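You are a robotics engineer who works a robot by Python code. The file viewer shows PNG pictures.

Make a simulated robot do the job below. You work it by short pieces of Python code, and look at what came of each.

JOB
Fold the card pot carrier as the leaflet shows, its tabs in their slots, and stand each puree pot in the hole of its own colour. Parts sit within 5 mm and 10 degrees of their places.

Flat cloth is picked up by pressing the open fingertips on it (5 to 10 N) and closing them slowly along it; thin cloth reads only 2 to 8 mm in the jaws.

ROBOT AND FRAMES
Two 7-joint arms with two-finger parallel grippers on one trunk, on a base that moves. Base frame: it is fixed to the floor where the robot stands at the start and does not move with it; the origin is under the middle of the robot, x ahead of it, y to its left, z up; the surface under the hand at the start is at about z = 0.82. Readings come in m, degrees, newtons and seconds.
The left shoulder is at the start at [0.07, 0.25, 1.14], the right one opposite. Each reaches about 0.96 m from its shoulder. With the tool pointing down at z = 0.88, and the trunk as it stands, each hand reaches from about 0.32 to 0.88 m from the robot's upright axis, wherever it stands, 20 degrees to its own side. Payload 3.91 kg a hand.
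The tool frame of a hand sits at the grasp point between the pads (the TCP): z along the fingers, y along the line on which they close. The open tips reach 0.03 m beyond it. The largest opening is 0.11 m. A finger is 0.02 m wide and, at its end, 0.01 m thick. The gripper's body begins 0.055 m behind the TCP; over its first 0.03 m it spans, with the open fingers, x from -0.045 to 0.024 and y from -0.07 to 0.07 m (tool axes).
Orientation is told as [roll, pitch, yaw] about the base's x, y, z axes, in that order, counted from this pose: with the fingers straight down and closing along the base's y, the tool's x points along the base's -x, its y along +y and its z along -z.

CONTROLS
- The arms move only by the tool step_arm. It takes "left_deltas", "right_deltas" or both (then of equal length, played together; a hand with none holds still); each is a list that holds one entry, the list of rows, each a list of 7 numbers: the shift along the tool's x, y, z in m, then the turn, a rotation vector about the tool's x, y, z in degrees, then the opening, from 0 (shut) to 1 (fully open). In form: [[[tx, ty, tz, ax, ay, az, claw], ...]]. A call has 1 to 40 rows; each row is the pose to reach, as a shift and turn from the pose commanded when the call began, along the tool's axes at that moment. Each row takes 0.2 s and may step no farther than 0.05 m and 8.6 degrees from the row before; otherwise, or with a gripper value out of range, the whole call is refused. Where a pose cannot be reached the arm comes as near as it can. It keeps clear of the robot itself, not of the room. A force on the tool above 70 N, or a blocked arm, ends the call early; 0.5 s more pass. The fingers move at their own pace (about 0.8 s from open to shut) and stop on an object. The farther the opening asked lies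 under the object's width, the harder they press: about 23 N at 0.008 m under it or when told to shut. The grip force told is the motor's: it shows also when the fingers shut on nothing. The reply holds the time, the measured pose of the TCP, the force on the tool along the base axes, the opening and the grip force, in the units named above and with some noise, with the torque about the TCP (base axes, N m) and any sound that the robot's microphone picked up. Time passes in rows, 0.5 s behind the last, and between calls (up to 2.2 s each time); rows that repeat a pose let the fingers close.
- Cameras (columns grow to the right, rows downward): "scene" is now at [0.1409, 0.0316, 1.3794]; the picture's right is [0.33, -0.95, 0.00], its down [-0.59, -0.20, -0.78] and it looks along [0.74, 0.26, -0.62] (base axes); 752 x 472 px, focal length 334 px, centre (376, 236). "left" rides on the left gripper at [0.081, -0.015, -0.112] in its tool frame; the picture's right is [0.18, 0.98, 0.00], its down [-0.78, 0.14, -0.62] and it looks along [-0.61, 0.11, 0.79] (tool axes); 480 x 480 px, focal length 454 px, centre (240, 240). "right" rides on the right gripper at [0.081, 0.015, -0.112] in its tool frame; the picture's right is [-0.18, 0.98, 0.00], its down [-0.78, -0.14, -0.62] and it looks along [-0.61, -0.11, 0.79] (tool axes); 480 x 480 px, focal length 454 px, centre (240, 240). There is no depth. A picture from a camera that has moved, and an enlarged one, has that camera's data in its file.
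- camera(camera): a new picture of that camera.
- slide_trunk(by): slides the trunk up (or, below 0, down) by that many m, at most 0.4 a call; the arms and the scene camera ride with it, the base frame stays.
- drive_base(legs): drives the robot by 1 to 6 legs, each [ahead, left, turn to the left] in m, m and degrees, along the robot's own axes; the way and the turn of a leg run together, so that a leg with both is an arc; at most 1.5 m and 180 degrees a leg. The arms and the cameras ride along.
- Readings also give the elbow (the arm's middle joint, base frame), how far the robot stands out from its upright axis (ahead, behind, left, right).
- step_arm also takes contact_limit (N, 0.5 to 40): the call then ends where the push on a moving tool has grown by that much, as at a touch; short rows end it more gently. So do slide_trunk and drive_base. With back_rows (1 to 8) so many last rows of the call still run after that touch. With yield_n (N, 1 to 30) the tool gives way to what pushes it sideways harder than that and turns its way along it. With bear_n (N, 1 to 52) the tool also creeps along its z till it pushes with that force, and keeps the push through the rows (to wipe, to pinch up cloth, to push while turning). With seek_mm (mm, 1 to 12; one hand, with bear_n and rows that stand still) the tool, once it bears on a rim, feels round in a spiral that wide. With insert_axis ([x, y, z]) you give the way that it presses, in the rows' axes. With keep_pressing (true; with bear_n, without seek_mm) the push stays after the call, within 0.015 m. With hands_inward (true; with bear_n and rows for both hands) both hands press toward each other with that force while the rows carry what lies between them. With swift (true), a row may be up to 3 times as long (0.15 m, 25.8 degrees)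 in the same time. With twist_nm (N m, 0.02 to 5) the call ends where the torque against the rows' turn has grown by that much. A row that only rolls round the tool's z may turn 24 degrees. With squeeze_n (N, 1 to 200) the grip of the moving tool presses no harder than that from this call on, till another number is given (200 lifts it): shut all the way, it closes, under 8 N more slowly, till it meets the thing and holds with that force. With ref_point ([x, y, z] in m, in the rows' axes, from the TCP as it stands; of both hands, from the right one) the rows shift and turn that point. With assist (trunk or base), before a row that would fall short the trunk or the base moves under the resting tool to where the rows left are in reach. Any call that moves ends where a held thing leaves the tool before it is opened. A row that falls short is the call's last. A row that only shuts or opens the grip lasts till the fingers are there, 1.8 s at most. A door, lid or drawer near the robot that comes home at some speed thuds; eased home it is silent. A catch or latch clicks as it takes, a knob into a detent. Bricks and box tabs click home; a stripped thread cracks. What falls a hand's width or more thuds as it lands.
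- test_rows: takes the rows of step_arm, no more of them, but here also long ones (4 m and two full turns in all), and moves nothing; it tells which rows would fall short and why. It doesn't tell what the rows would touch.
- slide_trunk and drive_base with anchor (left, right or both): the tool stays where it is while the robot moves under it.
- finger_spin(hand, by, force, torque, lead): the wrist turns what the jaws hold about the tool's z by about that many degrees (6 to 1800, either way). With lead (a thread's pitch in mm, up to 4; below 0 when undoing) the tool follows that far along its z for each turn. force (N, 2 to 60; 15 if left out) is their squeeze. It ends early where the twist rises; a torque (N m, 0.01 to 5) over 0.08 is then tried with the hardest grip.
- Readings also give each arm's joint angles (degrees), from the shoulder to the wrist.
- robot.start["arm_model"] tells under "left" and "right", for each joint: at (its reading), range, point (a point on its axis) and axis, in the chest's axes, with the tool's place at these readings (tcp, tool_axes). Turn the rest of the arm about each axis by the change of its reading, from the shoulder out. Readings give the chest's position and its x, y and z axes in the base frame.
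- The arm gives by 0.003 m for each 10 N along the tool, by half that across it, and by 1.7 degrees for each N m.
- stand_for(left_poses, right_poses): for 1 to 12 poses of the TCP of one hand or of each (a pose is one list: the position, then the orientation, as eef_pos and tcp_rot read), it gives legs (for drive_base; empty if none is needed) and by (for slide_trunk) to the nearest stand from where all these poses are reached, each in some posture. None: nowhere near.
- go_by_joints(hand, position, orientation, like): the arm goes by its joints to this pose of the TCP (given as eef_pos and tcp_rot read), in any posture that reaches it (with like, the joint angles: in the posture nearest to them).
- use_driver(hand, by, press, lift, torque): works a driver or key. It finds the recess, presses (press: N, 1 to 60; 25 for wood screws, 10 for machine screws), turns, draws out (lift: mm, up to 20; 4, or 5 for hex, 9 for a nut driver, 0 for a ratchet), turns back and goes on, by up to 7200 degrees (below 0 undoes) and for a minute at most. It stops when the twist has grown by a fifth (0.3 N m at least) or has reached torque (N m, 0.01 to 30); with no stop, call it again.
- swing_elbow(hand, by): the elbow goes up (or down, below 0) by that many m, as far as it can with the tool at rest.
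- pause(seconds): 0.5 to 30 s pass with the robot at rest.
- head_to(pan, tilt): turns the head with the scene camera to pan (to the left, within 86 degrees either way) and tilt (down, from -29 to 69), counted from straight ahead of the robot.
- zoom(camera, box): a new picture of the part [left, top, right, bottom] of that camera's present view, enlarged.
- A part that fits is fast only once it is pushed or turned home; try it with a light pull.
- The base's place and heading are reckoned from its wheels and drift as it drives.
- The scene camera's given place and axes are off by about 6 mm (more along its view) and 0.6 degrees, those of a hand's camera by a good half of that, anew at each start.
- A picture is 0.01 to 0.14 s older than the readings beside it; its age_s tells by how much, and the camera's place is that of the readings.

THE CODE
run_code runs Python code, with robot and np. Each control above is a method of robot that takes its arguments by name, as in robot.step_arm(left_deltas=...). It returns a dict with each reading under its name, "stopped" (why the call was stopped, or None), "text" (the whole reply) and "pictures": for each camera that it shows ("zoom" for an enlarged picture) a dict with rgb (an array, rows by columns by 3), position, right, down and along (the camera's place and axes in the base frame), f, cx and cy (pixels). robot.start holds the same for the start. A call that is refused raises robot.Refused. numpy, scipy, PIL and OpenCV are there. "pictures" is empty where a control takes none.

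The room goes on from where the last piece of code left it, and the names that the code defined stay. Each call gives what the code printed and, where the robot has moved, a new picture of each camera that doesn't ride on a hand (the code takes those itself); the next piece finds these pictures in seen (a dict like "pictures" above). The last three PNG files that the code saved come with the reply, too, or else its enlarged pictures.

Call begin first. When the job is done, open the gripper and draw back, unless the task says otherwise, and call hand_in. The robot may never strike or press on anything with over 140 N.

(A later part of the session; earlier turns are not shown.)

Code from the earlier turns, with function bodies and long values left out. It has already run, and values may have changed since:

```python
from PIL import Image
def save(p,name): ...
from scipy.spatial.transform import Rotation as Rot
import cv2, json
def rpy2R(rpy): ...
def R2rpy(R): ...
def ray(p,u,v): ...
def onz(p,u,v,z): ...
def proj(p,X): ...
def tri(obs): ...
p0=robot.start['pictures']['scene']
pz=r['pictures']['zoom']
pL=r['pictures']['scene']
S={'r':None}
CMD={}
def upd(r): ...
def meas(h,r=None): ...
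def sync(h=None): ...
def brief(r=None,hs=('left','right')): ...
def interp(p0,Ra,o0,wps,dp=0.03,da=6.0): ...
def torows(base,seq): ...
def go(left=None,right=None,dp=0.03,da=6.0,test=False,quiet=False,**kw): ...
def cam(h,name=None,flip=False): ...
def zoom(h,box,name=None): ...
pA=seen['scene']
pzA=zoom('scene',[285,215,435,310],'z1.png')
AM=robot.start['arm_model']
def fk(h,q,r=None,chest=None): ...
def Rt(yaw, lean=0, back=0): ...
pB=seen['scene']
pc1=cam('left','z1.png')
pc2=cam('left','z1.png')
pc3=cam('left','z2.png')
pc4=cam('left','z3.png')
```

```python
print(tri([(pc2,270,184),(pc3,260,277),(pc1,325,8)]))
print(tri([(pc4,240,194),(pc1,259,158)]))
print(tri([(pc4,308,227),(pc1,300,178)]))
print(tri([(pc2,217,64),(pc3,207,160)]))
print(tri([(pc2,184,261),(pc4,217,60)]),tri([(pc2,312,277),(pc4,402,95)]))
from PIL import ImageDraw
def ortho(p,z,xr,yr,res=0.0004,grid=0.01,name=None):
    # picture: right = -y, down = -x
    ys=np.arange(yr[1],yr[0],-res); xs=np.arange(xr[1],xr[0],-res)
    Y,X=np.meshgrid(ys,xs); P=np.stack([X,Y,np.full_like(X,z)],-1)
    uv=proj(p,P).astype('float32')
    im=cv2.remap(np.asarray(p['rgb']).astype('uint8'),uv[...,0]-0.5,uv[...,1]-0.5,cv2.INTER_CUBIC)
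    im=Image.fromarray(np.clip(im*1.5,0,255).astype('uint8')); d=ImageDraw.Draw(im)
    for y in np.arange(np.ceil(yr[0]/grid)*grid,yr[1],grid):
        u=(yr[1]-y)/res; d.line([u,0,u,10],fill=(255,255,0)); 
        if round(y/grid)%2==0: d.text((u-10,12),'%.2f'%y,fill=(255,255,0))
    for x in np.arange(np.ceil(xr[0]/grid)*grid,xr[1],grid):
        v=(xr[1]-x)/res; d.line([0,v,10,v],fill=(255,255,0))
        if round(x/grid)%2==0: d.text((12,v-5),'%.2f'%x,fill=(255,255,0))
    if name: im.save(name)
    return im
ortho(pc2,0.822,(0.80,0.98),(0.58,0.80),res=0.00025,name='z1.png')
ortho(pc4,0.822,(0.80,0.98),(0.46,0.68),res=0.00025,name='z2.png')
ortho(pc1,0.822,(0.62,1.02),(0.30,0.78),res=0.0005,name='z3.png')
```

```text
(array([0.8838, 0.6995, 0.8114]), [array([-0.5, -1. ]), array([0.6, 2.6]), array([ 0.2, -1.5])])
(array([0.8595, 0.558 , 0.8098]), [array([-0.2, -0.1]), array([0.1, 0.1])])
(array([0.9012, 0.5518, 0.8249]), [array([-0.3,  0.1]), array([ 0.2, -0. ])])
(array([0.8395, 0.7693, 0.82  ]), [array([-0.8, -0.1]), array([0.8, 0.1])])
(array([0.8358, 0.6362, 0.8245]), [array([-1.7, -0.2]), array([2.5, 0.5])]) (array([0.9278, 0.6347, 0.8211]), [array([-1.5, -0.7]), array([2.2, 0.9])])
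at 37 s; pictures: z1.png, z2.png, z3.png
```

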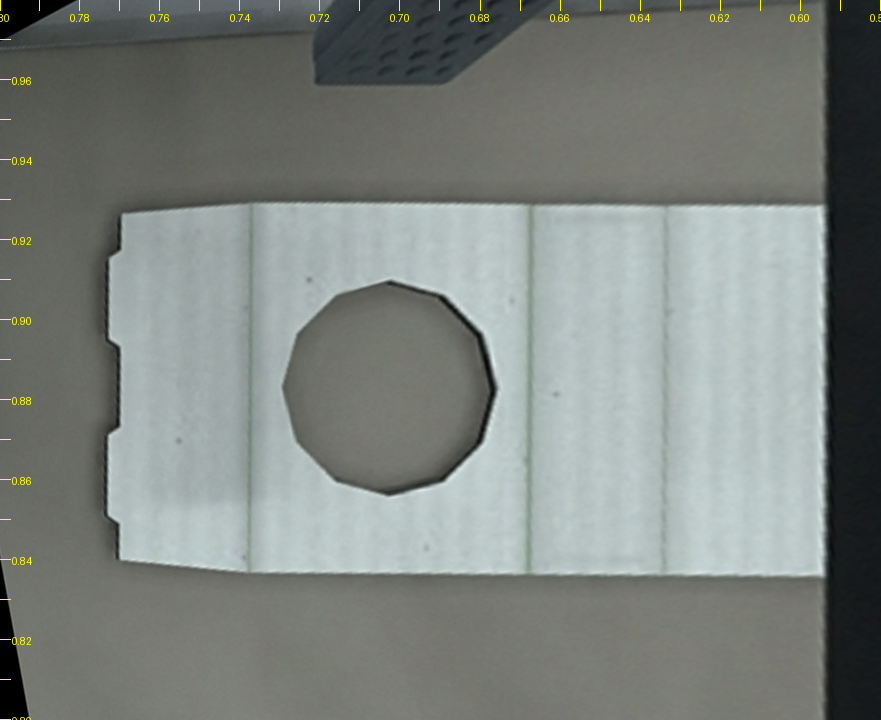

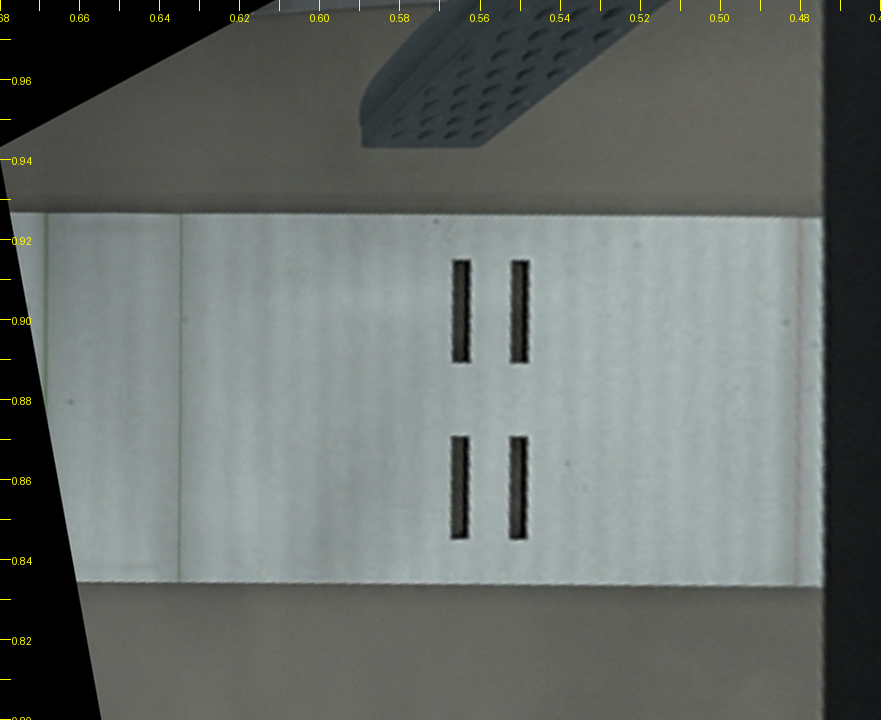

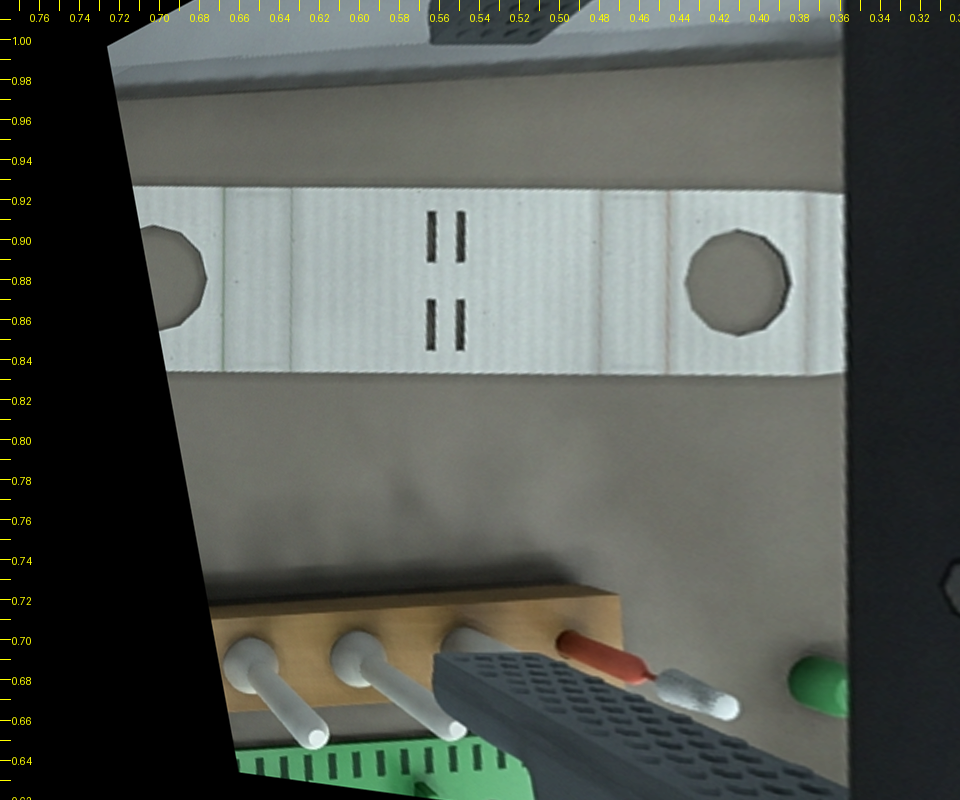

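```python
go(left=[([0.86,0.69,0.91],Rt(-90,0),None),([0.881,0.69,0.875],Rt(-90,0),None),(None,None,None,2)])
pc5=cam('left','z1.png')
zoom('scene',[250,80,450,240],'z2.png')
```

```text
left p [0.8796 0.6864 0.874 ] rpy [-0.1, -0.2, -89.9] F [0.1, 0.1, -0.2] T [-0.01, -0.02, 0.01] w 0.1099 g 0.0 J [84, 8, -110, 36, 104, -73, -63]
  > left joints allow a turn about the tool's z of: [100.0, -240.0]
at 38 s; pictures: scene, z1.png, z2.png
```

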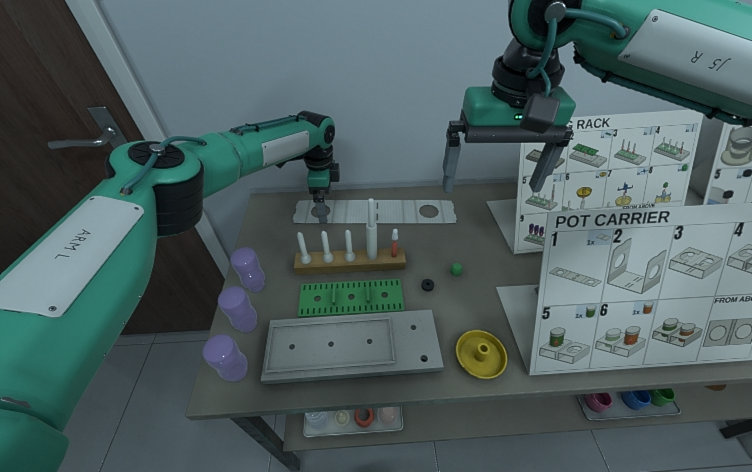

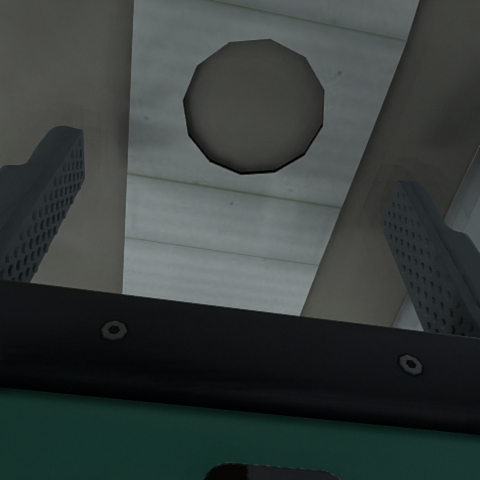

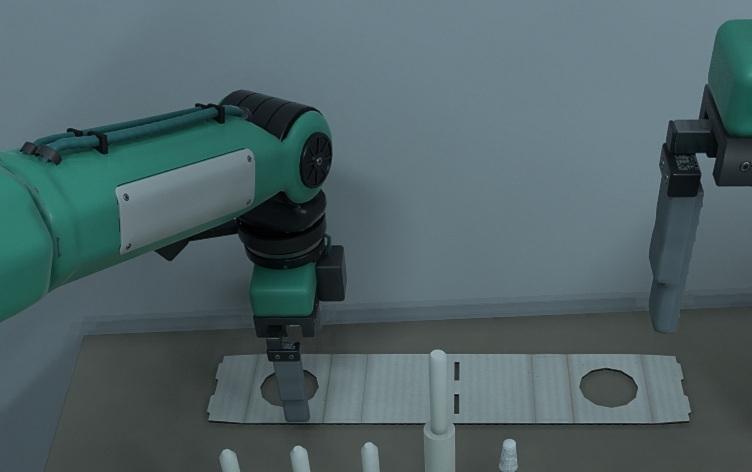

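```python
def hold(h,n=3,**kw): return go(**{h:[(None,None,None,n)]},**kw)
def fine(h,p,R,o=None,it=2,**kw):
    for i in range(it):
        sync(h); go(**{h:[(p,R,o),(None,None,None,1)]},quiet=True,**kw)
        pm,Rm=meas(h)
        if S['r']['stopped'] or (np.linalg.norm(pm-p)<0.0008 and np.degrees(Rot.from_matrix(Rm.T@R).magnitude())<0.4): break
    brief(hs=[h])
fine('left',[0.881,0.69,0.865],Rt(-90))
sync('left')
go(left=[([0.881,0.69,0.835],None,None)],dp=0.001,contact_limit=3)
hold('left',4)
pc6=cam('left','z1.png')
```

```text
left p [0.8822 0.6896 0.8667] rpy [-0.1, -0.1, -90.0] F [-0.1, -0.6, -0.5] T [0.01, 0.02, -0.01] w 0.1099 g 0.1 J [84, 7, -110, 34, 104, -73, -64]
  > left joints allow a turn about the tool's z of: [100.0, -240.0]
left p [0.881  0.6911 0.8502] rpy [0.0, -0.1, -89.9] F [-1.0, -0.7, 2.6] T [-0.02, -0.09, 0.05] w 0.1098 g 0.1 J [83, 6, -112, 33, 106, -72, -65]
STOPPED stopped in row 20 (left hand): the force on the tool changed by as much as was asked; the commanded pose now lies on the row's line, as far along as the tool got
  > left joints allow a turn about the tool's z of: [100.0, -240.0]
  > stopped in row 20 (left hand): the force on the tool changed by as much as was asked; the commanded pose now lies on the row's line, as far along as the tool got
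left p [0.881  0.6909 0.8502] rpy [0.0, -0.1, -89.9] F [-0.9, 0.6, 1.9] T [0.04, -0.04, 0.05] w 0.1098 g 0.1 J [83, 6, -112, 33, 106, -72, -65]
  > left joints allow a turn about the tool's z of: [100.0, -240.0]
at 46 s; pictures: scene, z1.png
```

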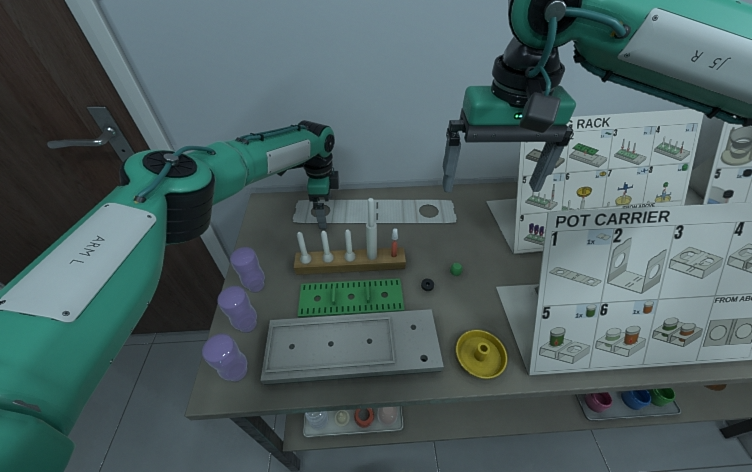

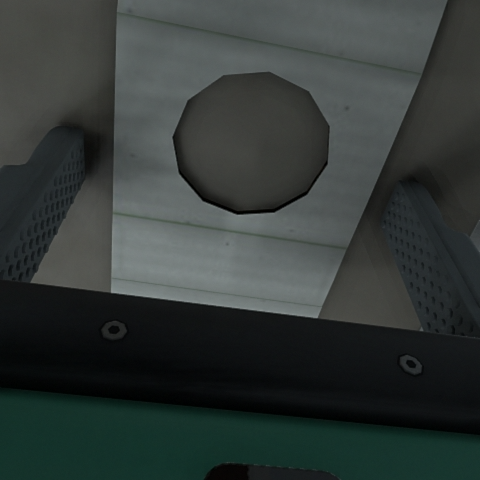

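```python
go(left=[(None,None,0.0,1),(None,None,0.0,5)],squeeze_n=7)
pc7=cam('left','z1.png')
```

```text
left p [0.881  0.69   0.8488] rpy [0.0, 0.1, -90.2] F [0.1, 0.1, 1.4] T [0.01, -0.07, 0.06] w 0.0912 g 5.2 J [83, 6, -112, 32, 106, -72, -65]
  > left joints allow a turn about the tool's z of: [100.0, -240.0]
at 49 s; pictures: scene, z1.png
```

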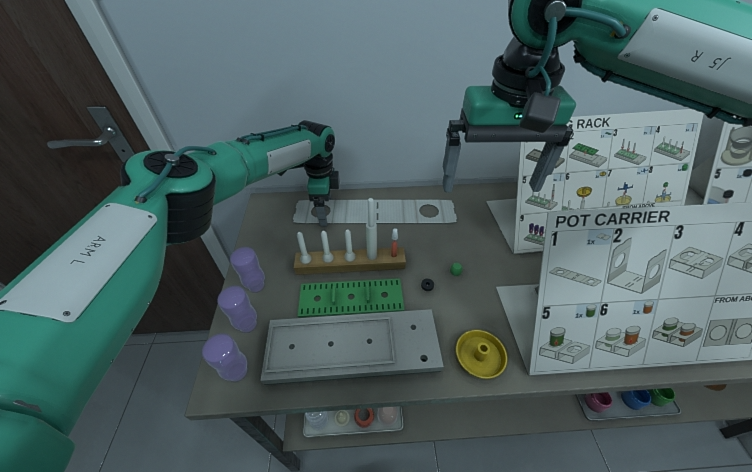

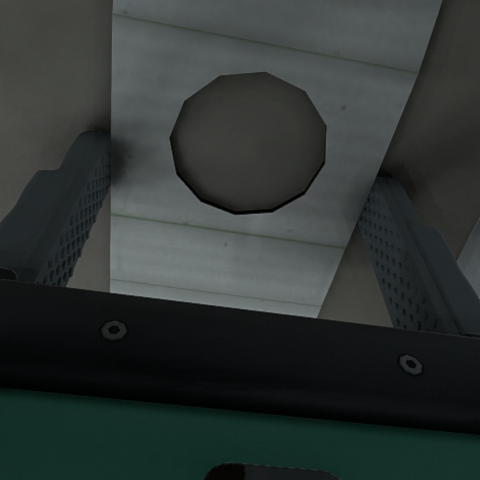

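```python
p=CMD['left'][0].copy()
go(left=[(p+[0,0,0.0005],None,None),(p+[-0.055,0.05,0.0005],None,None),(None,None,None,2)],dp=0.004)
pc8=cam('left','z1.png')
zoom('scene',[230,130,470,290],'z2.png')
```

```text
left p [0.8251 0.7407 0.8505] rpy [-0.1, 0.1, -90.2] F [0.0, -0.4, -0.8] T [0.05, -0.01, 0.0] w 0.0912 g 6.4 J [86, 21, -114, 58, 101, -67, -55]
  > left joints allow a turn about the tool's z of: [110.0, -230.0]
at 53 s; pictures: scene, z1.png, z2.png
```

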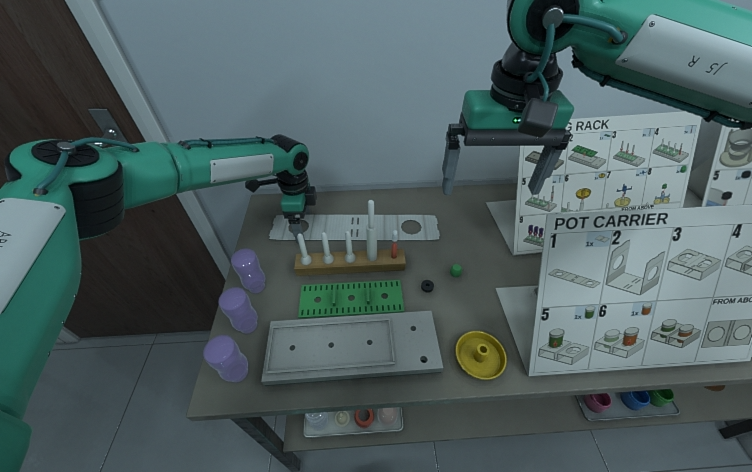

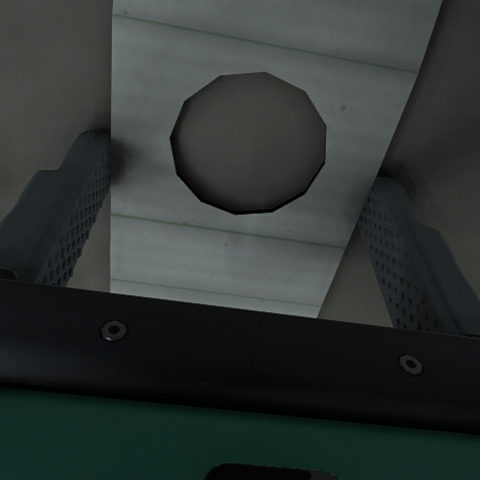

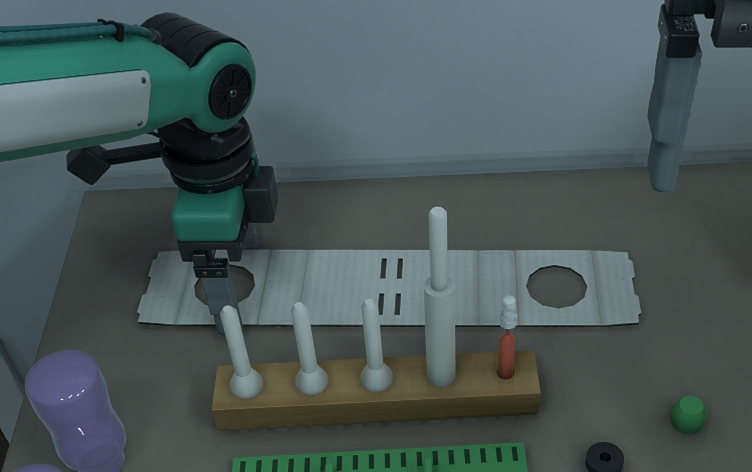

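```python
go(left=[(None,None,1.0,3)],quiet=True)
sync()
go(left=[([0.825,0.76,0.95],None,None),([0.80,0.80,1.08],None,None)],right=[([0.60,0.38,1.30],None,None)])
r=upd(robot.drive_base(legs=[[0.0,0.06,0]],contact_limit=15)); sync(); brief(); print(r['robot x, y, heading'],r['chest position'])
try:
    r=upd(robot.go_by_joints(hand='right',position=[0.66,0.42,1.25],orientation=[0,0,45],like=[105,35,-110,95,105,-85,0])); sync(); brief(); print(r['right_elbow'])
except robot.Refused as e: print(e)
```

```text
left p [0.8012 0.8022 1.0791] rpy [-0.2, 0.1, -90.1] F [-0.6, 1.1, 0.2] T [0.01, -0.03, 0.02] w 0.11 g 0.1 J [105, 33, -109, 72, 105, -84, -54]
right p [0.5987 0.3828 1.2989] rpy [0.0, 0.0, 0.0] F [-0.5, 0.1, 0.5] T [0.0, 0.01, -0.01] w 0.1099 g 0.0 J [121, 38, -90, 101, -62, 104, -114]
  > left joints allow a turn about the tool's z of: [110.0, -230.0]
  > right joints allow a turn about the tool's z of: [310.0, -60.0]
left p [0.8011 0.8625 1.0787] rpy [-0.2, 0.0, -90.1] F [0.3, 0.2, 0.3] T [0.01, -0.01, -0.01] w 0.11 g 0.0 J [105, 33, -109, 72, 105, -84, -54]
right p [0.5982 0.4436 1.2982] rpy [-0.1, 0.0, 0.0] F [-0.3, 0.2, -0.7] T [-0.04, 0.02, 0.02] w 0.1099 g 0.0 J [121, 38, -90, 101, -62, 104, -114]
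[0.0852, 0.6077, -0.2] [0.0868, 0.6106, 1.219]
left p [0.8006 0.8622 1.0784] rpy [-0.2, 0.1, -90.1] F [0.1, 0.7, -0.3] T [0.01, 0.02, 0.01] w 0.11 g 0.1 J [105, 33, -109, 72, 105, -84, -54]
right p [0.6601 0.4193 1.2503] rpy [0.1, 0.1, 45.0] F [-0.2, 0.7, -0.2] T [0.02, -0.02, -0.01] w 0.1099 g 0.0 J [120, 38, -98, 95, 114, -98, 11]
[0.4348, 0.1276, 1.3813]
at 64 s; pictures: scene
```

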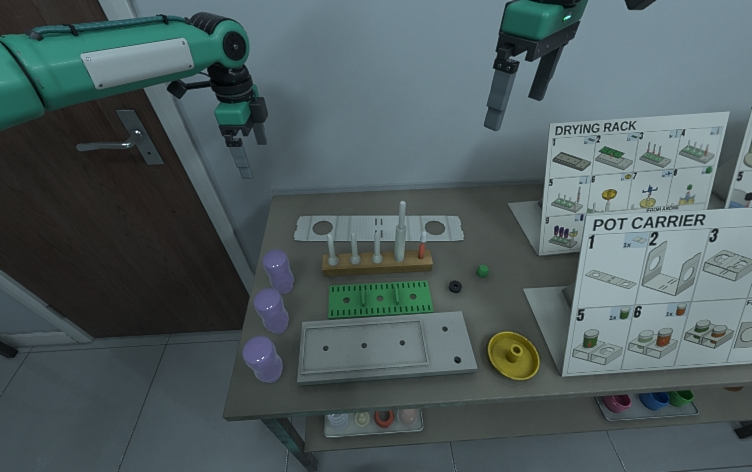

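```python
def seg(a,b,n=20): return np.linspace(np.array(a,float),np.array(b,float),n)
def quad(a,b,c,d,n=25): return np.concatenate([seg(p,q,n) for p,q in zip(seg(a,b,n),seg(d,c,n))])
OBS={'leaf1':quad((0.435,0.274,0.82),(0.468,-0.142,0.82),(0.624,-0.126,1.076),(0.599,0.298,1.072)),
 'leaf2':quad((0.73,0.231,0.82),(0.778,-0.185,0.82),(0.93,-0.171,1.08),(0.87,0.248,1.085)),
 'tallpeg':seg((0.693,0.557,0.82),(0.693,0.557,1.015)),
 'pegs':np.concatenate([seg((0.69,y,0.82),(0.69,y,0.93)) for y in (0.5,0.608,0.66,0.712)]),
 'purple':np.concatenate([seg((x,0.82,0.82),(x,0.82,0.94)) for x in (0.66,0.634,0.55,0.45)])}
def armpts(h,q=None,r=None):
    r=r or S['r']; q=r[h+'_joint angles'] if q is None else q
    p,R,pts=fk(h,q,r)
    return {'upper':(seg(pts[1],pts[3]),0.07),'fore':(seg(pts[3],pts[5]),0.058),'wrist':(seg(pts[5],p-R[:,2]*0.11,8),0.05),
            'body':(np.concatenate([seg(p+R@[x,-0.06,z],p+R@[x,0.06,z],7) for x in (-0.03,0.01) for z in (-0.068,-0.1)]),0.016),
            'cam':(np.array([p+R@[0.085,0.015*(1 if h=='right' else -1),-0.12]]),0.025)}
def clear(r=None):
    A={h:armpts(h,r=r) for h in ('left','right')}
    for h in A:
        res=[]
        for k,(P,rad) in A[h].items():
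            for o,Q in OBS.items():
                res.append((np.linalg.norm(P[:,None]-Q[None],axis=-1).min()-rad,k,o))
            res.append(((1.01-0.055*P[:,1]-P[:,0]).min()-rad,k,'wall')); res.append((P[:,2].min()-rad-0.82,k,'table'))
        res.sort(); print(h,'clear',[(round(a,3),b,c) for a,b,c in res[:3]])
    res=sorted((np.linalg.norm(P[:,None]-Q[None],axis=-1).min()-ra-rb,k,l) for k,(P,ra) in A['left'].items() for l,(Q,rb) in A['right'].items())
    print('arms',[(round(a,3),b,c) for a,b,c in res[:2]])
_b=brief
def brief(r=None,hs=('left','right')):
    r=r or S['r']
    for h in hs:
        print(h,'p',np.array(r[h+'_eef_pos']),'rpy',r[h+'_tcp_rot'],'F',r[h+'_contact_force'],'T',r[h+'_torque'],'w',r[h+'_width'],'g',r[h+'_grip_force'],'J',np.round(r[h+'_joint angles']).astype(int).tolist())
    for l in r['text'].split('\n'):
        if not any(l.startswith(k) for k in ['t:','left_','right_','trunk travel','robot x','stands out','chest','head pan','left joints allow','right joints allow']): print('  >',l)
go(right=[([0.80,0.46,1.15],Rt(90),None)]); clear()
go(right=[([0.825,0.46,1.02],Rt(90),None)],left=[([0.825,0.78,0.97],Rt(-90),None)]); clear()
pr=cam('right','z1.png'); pl=cam('left','z2.png')
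```

```text
right p [0.8007 0.4596 1.1486] rpy [0.1, -0.1, 89.9] F [-0.4, -0.8, 0.6] T [0.01, 0.01, 0.0] w 0.1099 g 0.2 J [105, 24, -97, 68, 103, -94, -46]
left clear [(np.float64(0.089), 'body', 'wall'), (np.float64(0.108), 'fore', 'wall'), (np.float64(0.115), 'wrist', 'wall')]
right clear [(np.float64(0.111), 'body', 'wall'), (np.float64(0.131), 'fore', 'wall'), (np.float64(0.139), 'wrist', 'wall')]
arms [(np.float64(0.292), 'fore', 'fore'), (np.float64(0.294), 'fore', 'wrist')]
left p [0.8284 0.7787 0.9696] rpy [-0.2, 0.1, -90.1] F [0.4, 0.7, 0.1] T [0.05, 0.02, -0.01] w 0.11 g 0.0 J [94, 22, -109, 63, 102, -76, -51]
right p [0.8264 0.457  1.0216] rpy [0.0, -0.1, 89.8] F [-0.6, 0.6, -0.2] T [0.01, 0.0, 0.04] w 0.1099 g 0.0 J [95, 22, -101, 64, 98, -83, -49]
left clear [(np.float64(0.066), 'body', 'wall'), (np.float64(0.085), 'fore', 'wall'), (np.float64(0.092), 'wrist', 'wall')]
right clear [(np.float64(0.084), 'body', 'wall'), (np.float64(0.104), 'fore', 'wall'), (np.float64(0.109), 'body', 'tallpeg')]
arms [(np.float64(0.21), 'fore', 'fore'), (np.float64(0.214), 'fore', 'wrist')]
at 68 s; pictures: scene, z1.png, z2.png
```

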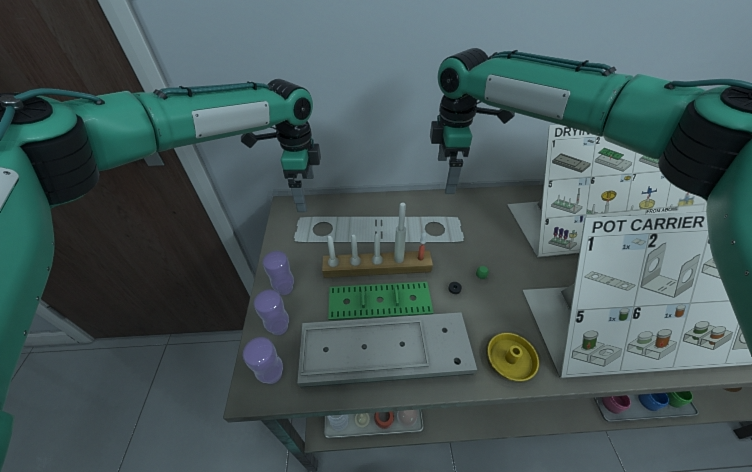

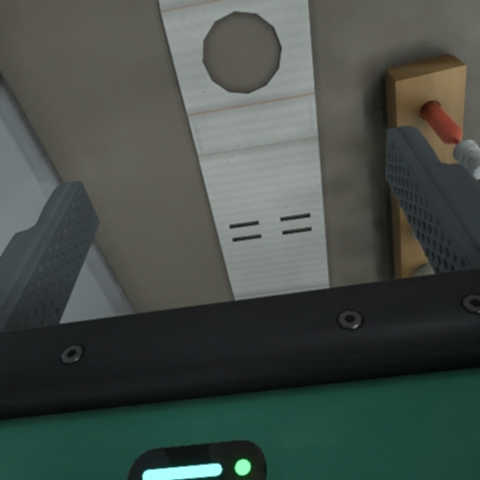

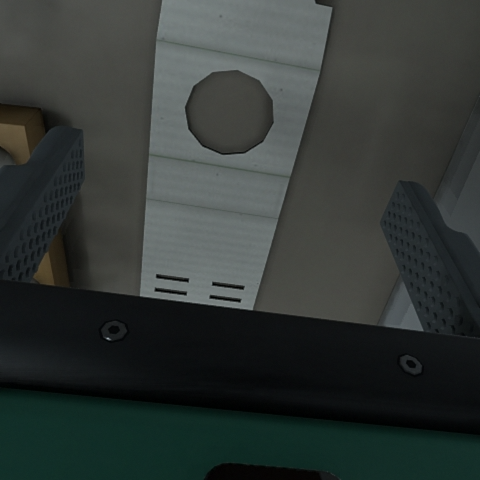

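```python
CAL={'left':[],'right':[]}
def snap(h,name=None):
    r=robot.camera(camera=h); p=r['pictures'][h]
    if name: save(p,name)
    p['hand']=h
    return p
sync()
YC=0.609
# left views (right hand stays up and away)
go(right=[([0.80,0.40,1.12],Rt(90),None)],quiet=True)
for pos,R in [([0.825,0.72,0.93],Rt(-90)),([0.825,0.66,0.90],Rt(-90)),([0.84,0.66,0.93],Rt(-90,20)),([0.82,0.70,0.90],Rt(-90,-20)),([0.825,0.68,0.97],Rt(-60,0)),([0.83,0.68,0.97],Rt(-120,0)),([0.825,0.66,1.04],Rt(-90,10))]:
    go(left=[(pos,R,None),(None,None,None,2)],quiet=True); CAL['left'].append(snap('left')); 
    if S['r']['stopped']: brief(); break
clear()
go(left=[([0.80,0.84,1.10],Rt(-90),None)],quiet=True)
for pos,R in [([0.83,0.48,1.0],Rt(90)),([0.83,0.50,0.93],Rt(90)),([0.83,0.55,0.91],Rt(90)),([0.84,0.54,0.95],Rt(90,-20)),([0.83,0.51,0.91],Rt(90,20)),([0.835,0.52,0.98],Rt(60,0)),([0.835,0.52,0.98],Rt(115,0)),([0.83,0.54,1.04],Rt(90,-10))]:
    go(right=[(pos,R,None),(None,None,None,2)],quiet=True); CAL['right'].append(snap('right')); clear()
    if S['r']['stopped']: brief(); break
for h,n in (('left','z1.png'),('right','z2.png')):
    ims=[ortho(p,0.822,(0.76,0.89),(0.38,0.84),res=0.0007) for p in CAL[h]]
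    W=Image.new('RGB',(ims[0].width*2,ims[0].height*4))
    for i,im in enumerate(ims): W.paste(im,((i%2)*im.width,(i//2)*im.height))
    W.save(n)
```

```text
left clear [(np.float64(0.079), 'body', 'wall'), (np.float64(0.101), 'fore', 'wall'), (np.float64(0.107), 'wrist', 'wall')]
right clear [(np.float64(0.117), 'body', 'wall'), (np.float64(0.137), 'fore', 'wall'), (np.float64(0.144), 'wrist', 'wall')]
arms [(np.float64(0.12), 'fore', 'wrist'), (np.float64(0.123), 'fore', 'body')]
left clear [(np.float64(0.094), 'body', 'wall'), (np.float64(0.114), 'fore', 'wall'), (np.float64(0.121), 'wrist', 'wall')]
right clear [(np.float64(0.081), 'body', 'wall'), (np.float64(0.086), 'body', 'tallpeg'), (np.float64(0.101), 'fore', 'leaf1')]
arms [(np.float64(0.254), 'wrist', 'fore'), (np.float64(0.257), 'body', 'fore')]
left clear [(np.float64(0.094), 'body', 'wall'), (np.float64(0.114), 'fore', 'wall'), (np.float64(0.121), 'wrist', 'wall')]
right clear [(np.float64(0.059), 'fore', 'leaf1'), (np.float64(0.061), 'body', 'tallpeg'), (np.float64(0.073), 'upper', 'leaf1')]
arms [(np.float64(0.239), 'body', 'fore'), (np.float64(0.245), 'wrist', 'fore')]
left clear [(np.float64(0.094), 'body', 'wall'), (np.float64(0.113), 'fore', 'wall'), (np.float64(0.121), 'wrist', 'wall')]
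right clear [(np.float64(0.057), 'body', 'tallpeg'), (np.float64(0.062), 'upper', 'leaf1'), (np.float64(0.064), 'fore', 'leaf1')]
arms [(np.float64(0.192), 'body', 'fore'), (np.float64(0.2), 'body', 'wrist')]
left clear [(np.float64(0.093), 'body', 'wall'), (np.float64(0.113), 'fore', 'wall'), (np.float64(0.12), 'wrist', 'wall')]
right clear [(np.float64(0.064), 'body', 'wall'), (np.float64(0.068), 'body', 'tallpeg'), (np.float64(0.083), 'fore', 'wall')]
arms [(np.float64(0.132), 'body', 'fore'), (np.float64(0.14), 'body', 'wrist')]
left clear [(np.float64(0.094), 'body', 'wall'), (np.float64(0.114), 'fore', 'wall'), (np.float64(0.121), 'wrist', 'wall')]
right clear [(np.float64(0.012), 'fore', 'leaf1'), (np.float64(0.047), 'upper', 'leaf1'), (np.float64(0.067), 'body', 'tallpeg')]
arms [(np.float64(0.3), 'body', 'fore'), (np.float64(0.305), 'body', 'wrist')]
left clear [(np.float64(0.093), 'body', 'wall'), (np.float64(0.113), 'fore', 'wall'), (np.float64(0.12), 'wrist', 'wall')]
right clear [(np.float64(0.068), 'body', 'wall'), (np.float64(0.072), 'body', 'tallpeg'), (np.float64(0.091), 'fore', 'leaf1')]
arms [(np.float64(0.214), 'body', 'fore'), (np.float64(0.215), 'wrist', 'fore')]
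left clear [(np.float64(0.093), 'body', 'wall'), (np.float64(0.113), 'fore', 'wall'), (np.float64(0.12), 'wrist', 'wall')]
right clear [(np.float64(0.069), 'body', 'tallpeg'), (np.float64(0.075), 'body', 'wall'), (np.float64(0.088), 'fore', 'leaf1')]
arms [(np.float64(0.215), 'body', 'fore'), (np.float64(0.216), 'wrist', 'fore')]
left clear [(np.float64(0.093), 'body', 'wall'), (np.float64(0.113), 'fore', 'wall'), (np.float64(0.12), 'wrist', 'wall')]
right clear [(np.float64(0.078), 'body', 'wall'), (np.float64(0.097), 'fore', 'wall'), (np.float64(0.1), 'body', 'tallpeg')]
arms [(np.float64(0.161), 'fore', 'fore'), (np.float64(0.161), 'wrist', 'fore')]
at 98 s; pictures: scene, z1.png, z2.png
```

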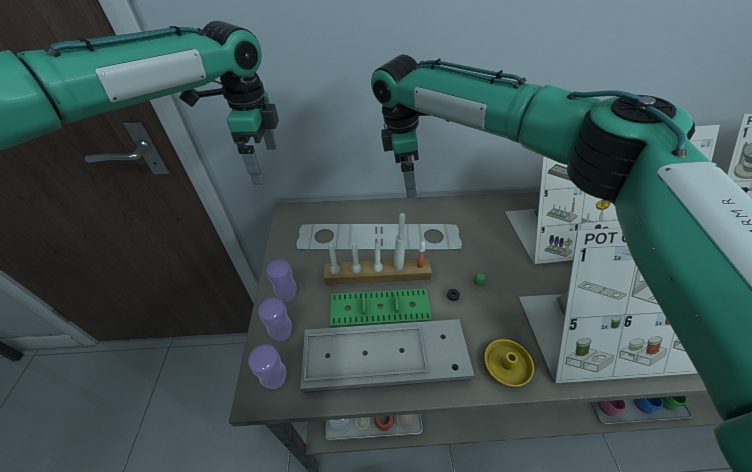

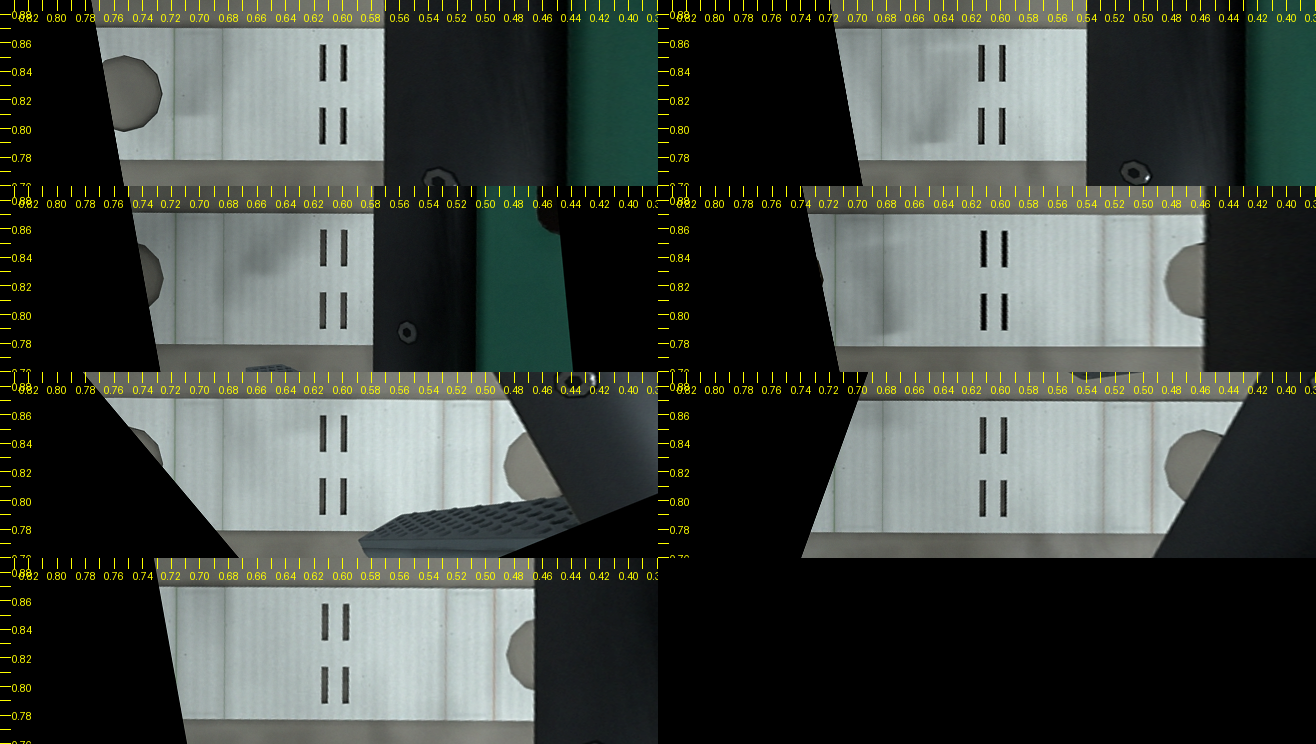

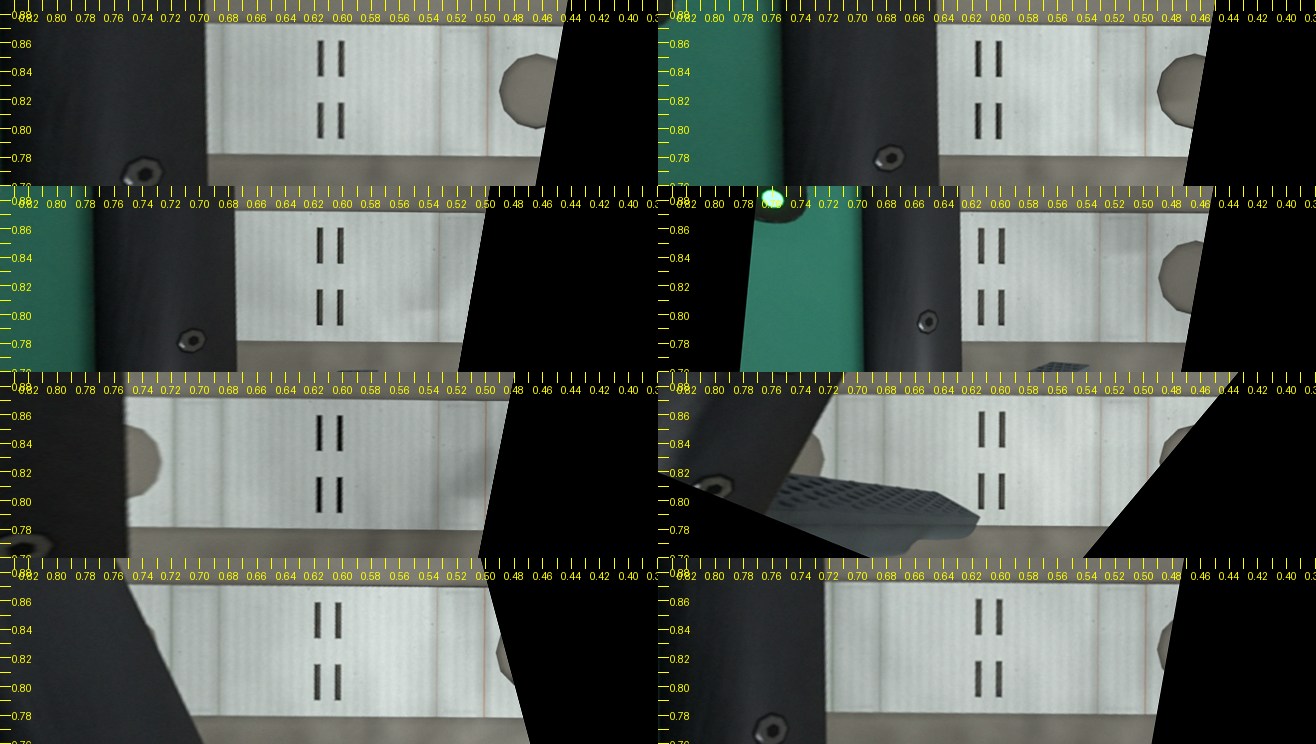

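```python
def clear(r=None,show=True):
    A={h:armpts(h,r=r) for h in ('left','right')}; m=[]
    for h in A:
        res=[]
        for k,(P,rad) in A[h].items():
            for o,Q in OBS.items():
                res.append((np.linalg.norm(P[:,None]-Q[None],axis=-1).min()-rad,k,o))
            res.append(((1.01-0.055*P[:,1]-P[:,0]).min()-rad,k,'wall')); res.append((P[:,2].min()-rad-0.82,k,'table'))
        res.sort(); m.append(res[0][0])
        if show: print(h,'clear',['%.3f %s-%s'%x for x in res[:3]],end=' | ')
    res=sorted((np.linalg.norm(P[:,None]-Q[None],axis=-1).min()-ra-rb,k,l) for k,(P,ra) in A['left'].items() for l,(Q,rb) in A['right'].items())
    if show: print('arms',['%.3f %s-%s'%x for x in res[:2]])
    return min(m+[res[0][0]])
print(S['r']['right_elbow'],S['r']['chest position'])
r=upd(robot.swing_elbow(hand='right',by=0.12)); sync(); brief(); print(r['right_elbow']); clear()
go(right=[([0.825,0.54,0.96],Rt(90,10),None)]); print(S['r']['right_elbow']); clear()
go(right=[([0.825,0.54,0.93],Rt(90,22),None)]); print(S['r']['right_elbow']); clear()
```

```text
[0.5514, 0.3229, 1.2628] [0.0889, 0.6104, 1.2532]
left p [0.7972 0.8435 1.0984] rpy [0.3, -0.1, -89.9] F [0.2, 0.3, 0.5] T [0.01, 0.04, -0.01] w 0.11 g 0.0 J [102, 33, -104, 74, 101, -85, -51]
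right p [0.8282 0.5436 1.0388] rpy [-0.2, 10.1, 90.1] F [-0.5, 0.3, -0.1] T [0.02, -0.01, 0.0] w 0.1099 g 0.1 J [110, -3, -144, 54, 135, -70, -53]
[0.5335, 0.3899, 1.3744]
left clear ['0.094 body-wall', '0.114 fore-wall', '0.121 wrist-wall'] | right clear ['0.079 body-wall', '0.098 fore-wall', '0.099 body-tallpeg'] | arms ['0.161 fore-fore', '0.161 wrist-fore']
right p [0.8239 0.5401 0.9596] rpy [0.2, -9.8, 89.8] F [1.2, 0.4, 0.4] T [-0.02, 0.03, 0.0] w 0.1099 g 0.0 J [97, 11, -125, 59, 124, -60, -54]
[0.5455, 0.2983, 1.2929]
left clear ['0.093 body-wall', '0.112 fore-wall', '0.120 wrist-wall'] | right clear ['0.056 body-tallpeg', '0.081 body-wall', '0.096 wrist-tallpeg'] | arms ['0.232 body-fore', '0.235 wrist-fore']
right p [0.8245 0.5392 0.9316] rpy [0.2, -21.9, 89.9] F [-0.6, 1.3, 0.4] T [0.01, 0.0, -0.01] w 0.1099 g 0.1 J [91, 16, -118, 59, 127, -54, -61]
[0.5405, 0.2672, 1.2499]
left clear ['0.093 body-wall', '0.113 fore-wall', '0.120 wrist-wall'] | right clear ['0.054 body-tallpeg', '0.080 body-pegs', '0.083 body-wall'] | arms ['0.276 body-fore', '0.277 body-wrist']
at 102 s; pictures: scene
```

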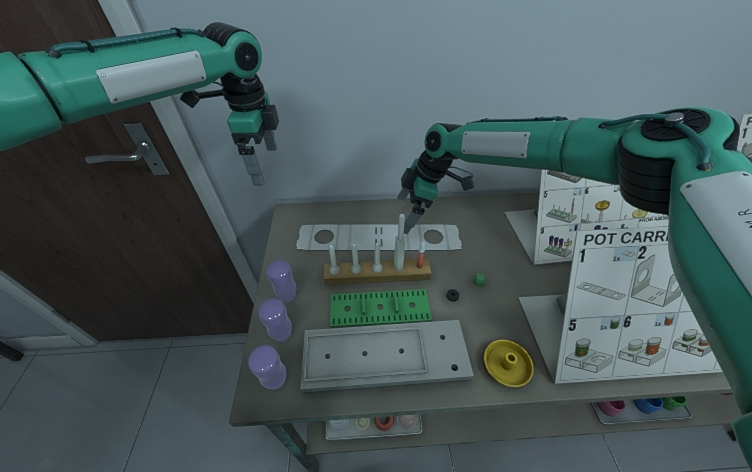

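```python
def tipc(h,y,z,lean,x=0.825):
    # TCP pose so that the middle of the finger end is at (x,y,z); lean>0 fingers point to +y
    R=Rt(-90 if h=='left' else 90,lean); return np.array([x,y,z])-0.03*R[:,2],R
r=upd(robot.swing_elbow(hand='right',by=0.06)); sync(); print(r['right_elbow'])
R=Rt(90,35)
go(right=[([0.825,0.5485,0.885],R,0.5)]); print(S['r']['right_elbow']); clear()
fine('right',[0.825,0.5485,0.865],R); clear()
sync('right')
go(right=[([0.825,0.5485,0.84],None,None)],dp=0.001,contact_limit=6)
hold('right',4); clear()
cam('right','z1.png'); zoom('scene',[270,110,510,270],'z2.png')
```

```text
[0.5405, 0.2672, 1.2499]
right p [0.8254 0.5503 0.8856] rpy [0.2, -35.2, 90.1] F [-0.7, 0.1, -0.2] T [-0.04, -0.04, 0.02] w 0.0549 g 0.1 J [80, 18, -108, 54, 132, -51, -74]
[0.5304, 0.2565, 1.1841]
left clear ['0.092 body-wall', '0.112 fore-wall', '0.119 wrist-wall'] | right clear ['0.016 fore-leaf1', '0.057 body-tallpeg', '0.057 body-pegs'] | arms ['0.313 body-wrist', '0.316 body-body']
right p [0.8253 0.5463 0.8628] rpy [0.2, -34.8, 90.1] F [0.7, 0.0, -0.1] T [-0.02, 0.02, 0.01] w 0.0549 g 0.1 J [80, 17, -111, 52, 134, -50, -76]
left clear ['0.092 body-wall', '0.112 fore-wall', '0.119 wrist-wall'] | right clear ['0.005 fore-leaf1', '0.051 upper-leaf1', '0.057 body-pegs'] | arms ['0.327 body-wrist', '0.329 body-fore']
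right p [0.8257 0.5475 0.8545] rpy [0.1, -34.8, 90.2] F [0.3, 0.9, 1.0] T [0.06, -0.03, 0.01] w 0.0549 g 0.2 J [78, 16, -110, 50, 134, -50, -77]
  > stopped in row 14 (right hand): the force on the tool changed by as much as was asked; the commanded pose now lies on the row's line, as far along as the tool got
right p [0.8252 0.5477 0.8545] rpy [0.1, -34.8, 90.1] F [0.6, 0.3, 1.8] T [0.04, -0.07, -0.05] w 0.055 g 0.0 J [78, 16, -110, 50, 134, -50, -76]
left clear ['0.092 body-wall', '0.112 fore-wall', '0.119 wrist-wall'] | right clear ['-0.002 fore-leaf1', '0.045 upper-leaf1', '0.057 body-pegs'] | arms ['0.332 body-wrist', '0.332 body-fore']
at 109 s; pictures: scene, z1.png, z2.png
```

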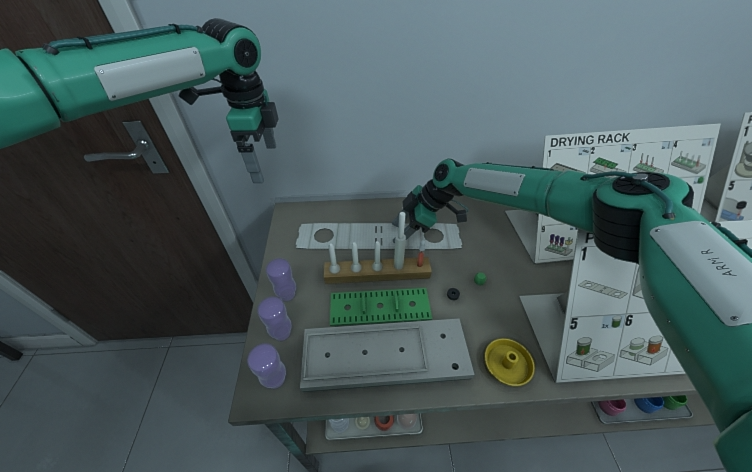

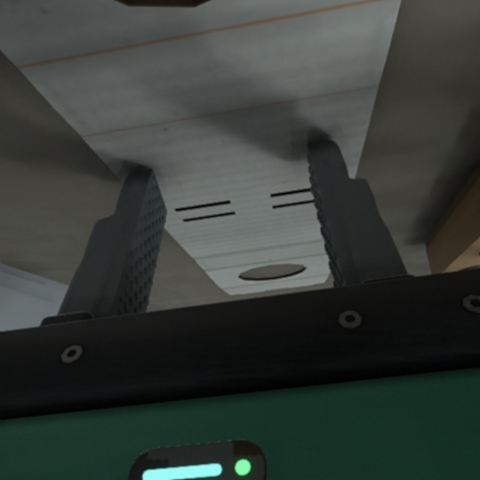

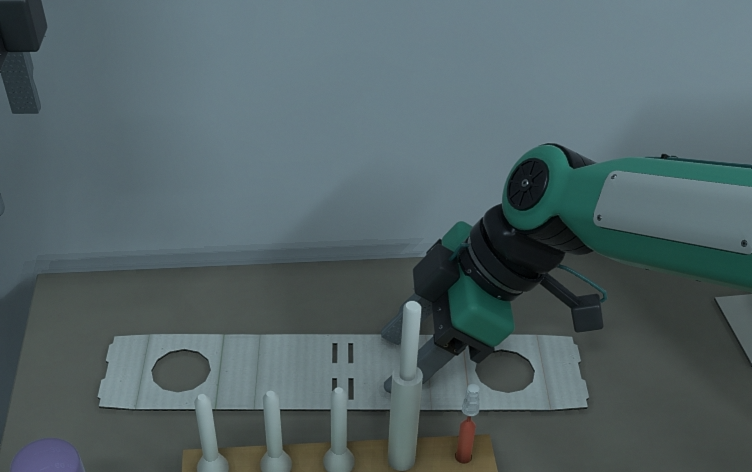

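```python
sync('right')
go(right=[(CMD['right'][0]+[0,0,0.04],None,None)]); clear(); print(S['r']['right_elbow'],S['r']['chest position'])
r=upd(robot.swing_elbow(hand='right',by=0.10)); sync(); brief(); print(r['right_elbow']); clear()
```

```text
right p [0.8247 0.5465 0.8926] rpy [0.2, -34.7, 90.1] F [-0.1, 0.2, 0.5] T [0.0, 0.0, -0.01] w 0.0549 g 0.0 J [82, 18, -109, 55, 132, -51, -72]
left clear ['0.093 body-wall', '0.113 fore-wall', '0.120 wrist-wall'] | right clear ['0.022 fore-leaf1', '0.059 body-tallpeg', '0.059 body-pegs'] | arms ['0.312 body-wrist', '0.314 body-body']
[0.5333, 0.2513, 1.1887] [0.0891, 0.609, 1.2505]
left p [0.7971 0.843  1.0984] rpy [0.3, -0.2, -90.0] F [-0.3, 0.4, -0.4] T [0.0, 0.03, -0.01] w 0.11 g 0.0 J [102, 33, -104, 74, 101, -85, -51]
right p [0.8236 0.549  0.8927] rpy [0.2, -34.8, 90.1] F [0.6, 0.2, 0.9] T [0.02, 0.02, 0.01] w 0.0549 g 0.1 J [90, 14, -130, 55, 157, -46, -83]
  > right hand out of reach, approached as far as the arm can: row 1
[0.544, 0.2782, 1.2398]
left clear ['0.094 body-wall', '0.114 fore-wall', '0.121 wrist-wall'] | right clear ['0.056 body-tallpeg', '0.057 body-pegs', '0.057 fore-leaf1'] | arms ['0.311 body-wrist', '0.314 body-body']
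at 111 s; pictures: scene
```

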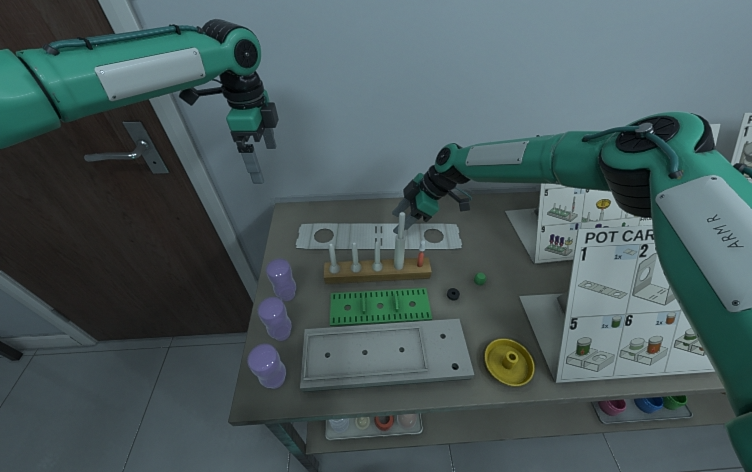

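```python
go(right=[([0.81,0.53,1.0],Rt(90,15),1.0),([0.80,0.44,1.12],Rt(90,0),1.0)]); clear()
go(left=[([0.825,0.745,0.90],Rt(-90),None)],quiet=True)
fine('left',[0.825,0.745,0.862],Rt(-90)); sync('left')
def touch(h,d=0.025,lim=3,dirn=(0,0,-1),dp=0.001):
    sync(h); return go(**{h:[(CMD[h][0]+np.array(dirn)*d,None,None)]},dp=dp,contact_limit=lim)
touch('left')
go(left=[(None,None,0.0,1),(None,None,0.0,5)],squeeze_n=7)
if 0.088<S['r']['left_width']<0.094:
    p=CMD['left'][0].copy()
    go(left=[(p+[0,0,0.0005],None,None),(p+[0,0.092,0.0005],None,None),(None,None,None,2)],dp=0.005)
    pg=snap('left','z1.png'); gripP=meas('left')
    go(left=[(None,None,1.0,3)],quiet=True); sync('left')
    go(left=[(CMD['left'][0]+[-0.01,0,0.15],None,None)])
clear()
```

```text
right p [0.8017 0.4348 1.121 ] rpy [-0.1, -0.2, 89.8] F [0.1, -0.5, -0.4] T [-0.02, 0.01, -0.04] w 0.1101 g 0.2 J [114, 22, -124, 71, 120, -76, -51]
left clear ['0.092 body-wall', '0.112 fore-wall', '0.119 wrist-wall'] | right clear ['0.111 body-wall', '0.132 fore-wall', '0.140 wrist-wall'] | arms ['0.294 fore-fore', '0.301 fore-wrist']
left p [0.8256 0.7458 0.8618] rpy [0.0, 0.4, -89.9] F [0.2, 0.1, 0.6] T [-0.01, 0.02, -0.02] w 0.11 g 0.1 J [82, 16, -107, 55, 94, -70, -50]
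left p [0.8272 0.7446 0.85  ] rpy [0.0, 0.4, -89.9] F [-0.5, 1.0, 0.6] T [-0.01, 0.01, 0.02] w 0.11 g 0.1 J [80, 15, -107, 53, 94, -69, -51]
  > stopped in row 12 (left hand): the force on the tool changed by as much as was asked; the commanded pose now lies on the row's line, as far along as the tool got
left p [0.8273 0.7442 0.85  ] rpy [-0.1, 0.4, -89.8] F [-0.2, 0.3, 0.0] T [-0.01, -0.01, 0.02] w 0.0916 g 4.9 J [80, 15, -107, 53, 94, -69, -51]
left p [0.8244 0.8374 0.8498] rpy [-0.1, 0.4, -89.9] F [-0.1, 0.1, 1.2] T [-0.04, -0.08, 0.01] w 0.0917 g 5.4 J [81, 24, -107, 57, 94, -68, -57]
left p [0.8137 0.8385 1.0001] rpy [-0.1, 0.4, -89.9] F [0.1, 0.9, -0.6] T [0.03, 0.02, -0.01] w 0.1096 g 0.0 J [93, 30, -103, 69, 96, -80, -52]
left clear ['0.077 body-wall', '0.096 fore-wall', '0.103 wrist-wall'] | right clear ['0.112 body-wall', '0.133 fore-wall', '0.140 wrist-wall'] | arms ['0.297 fore-wrist', '0.299 fore-body']
at 131 s; pictures: scene, z1.png
```

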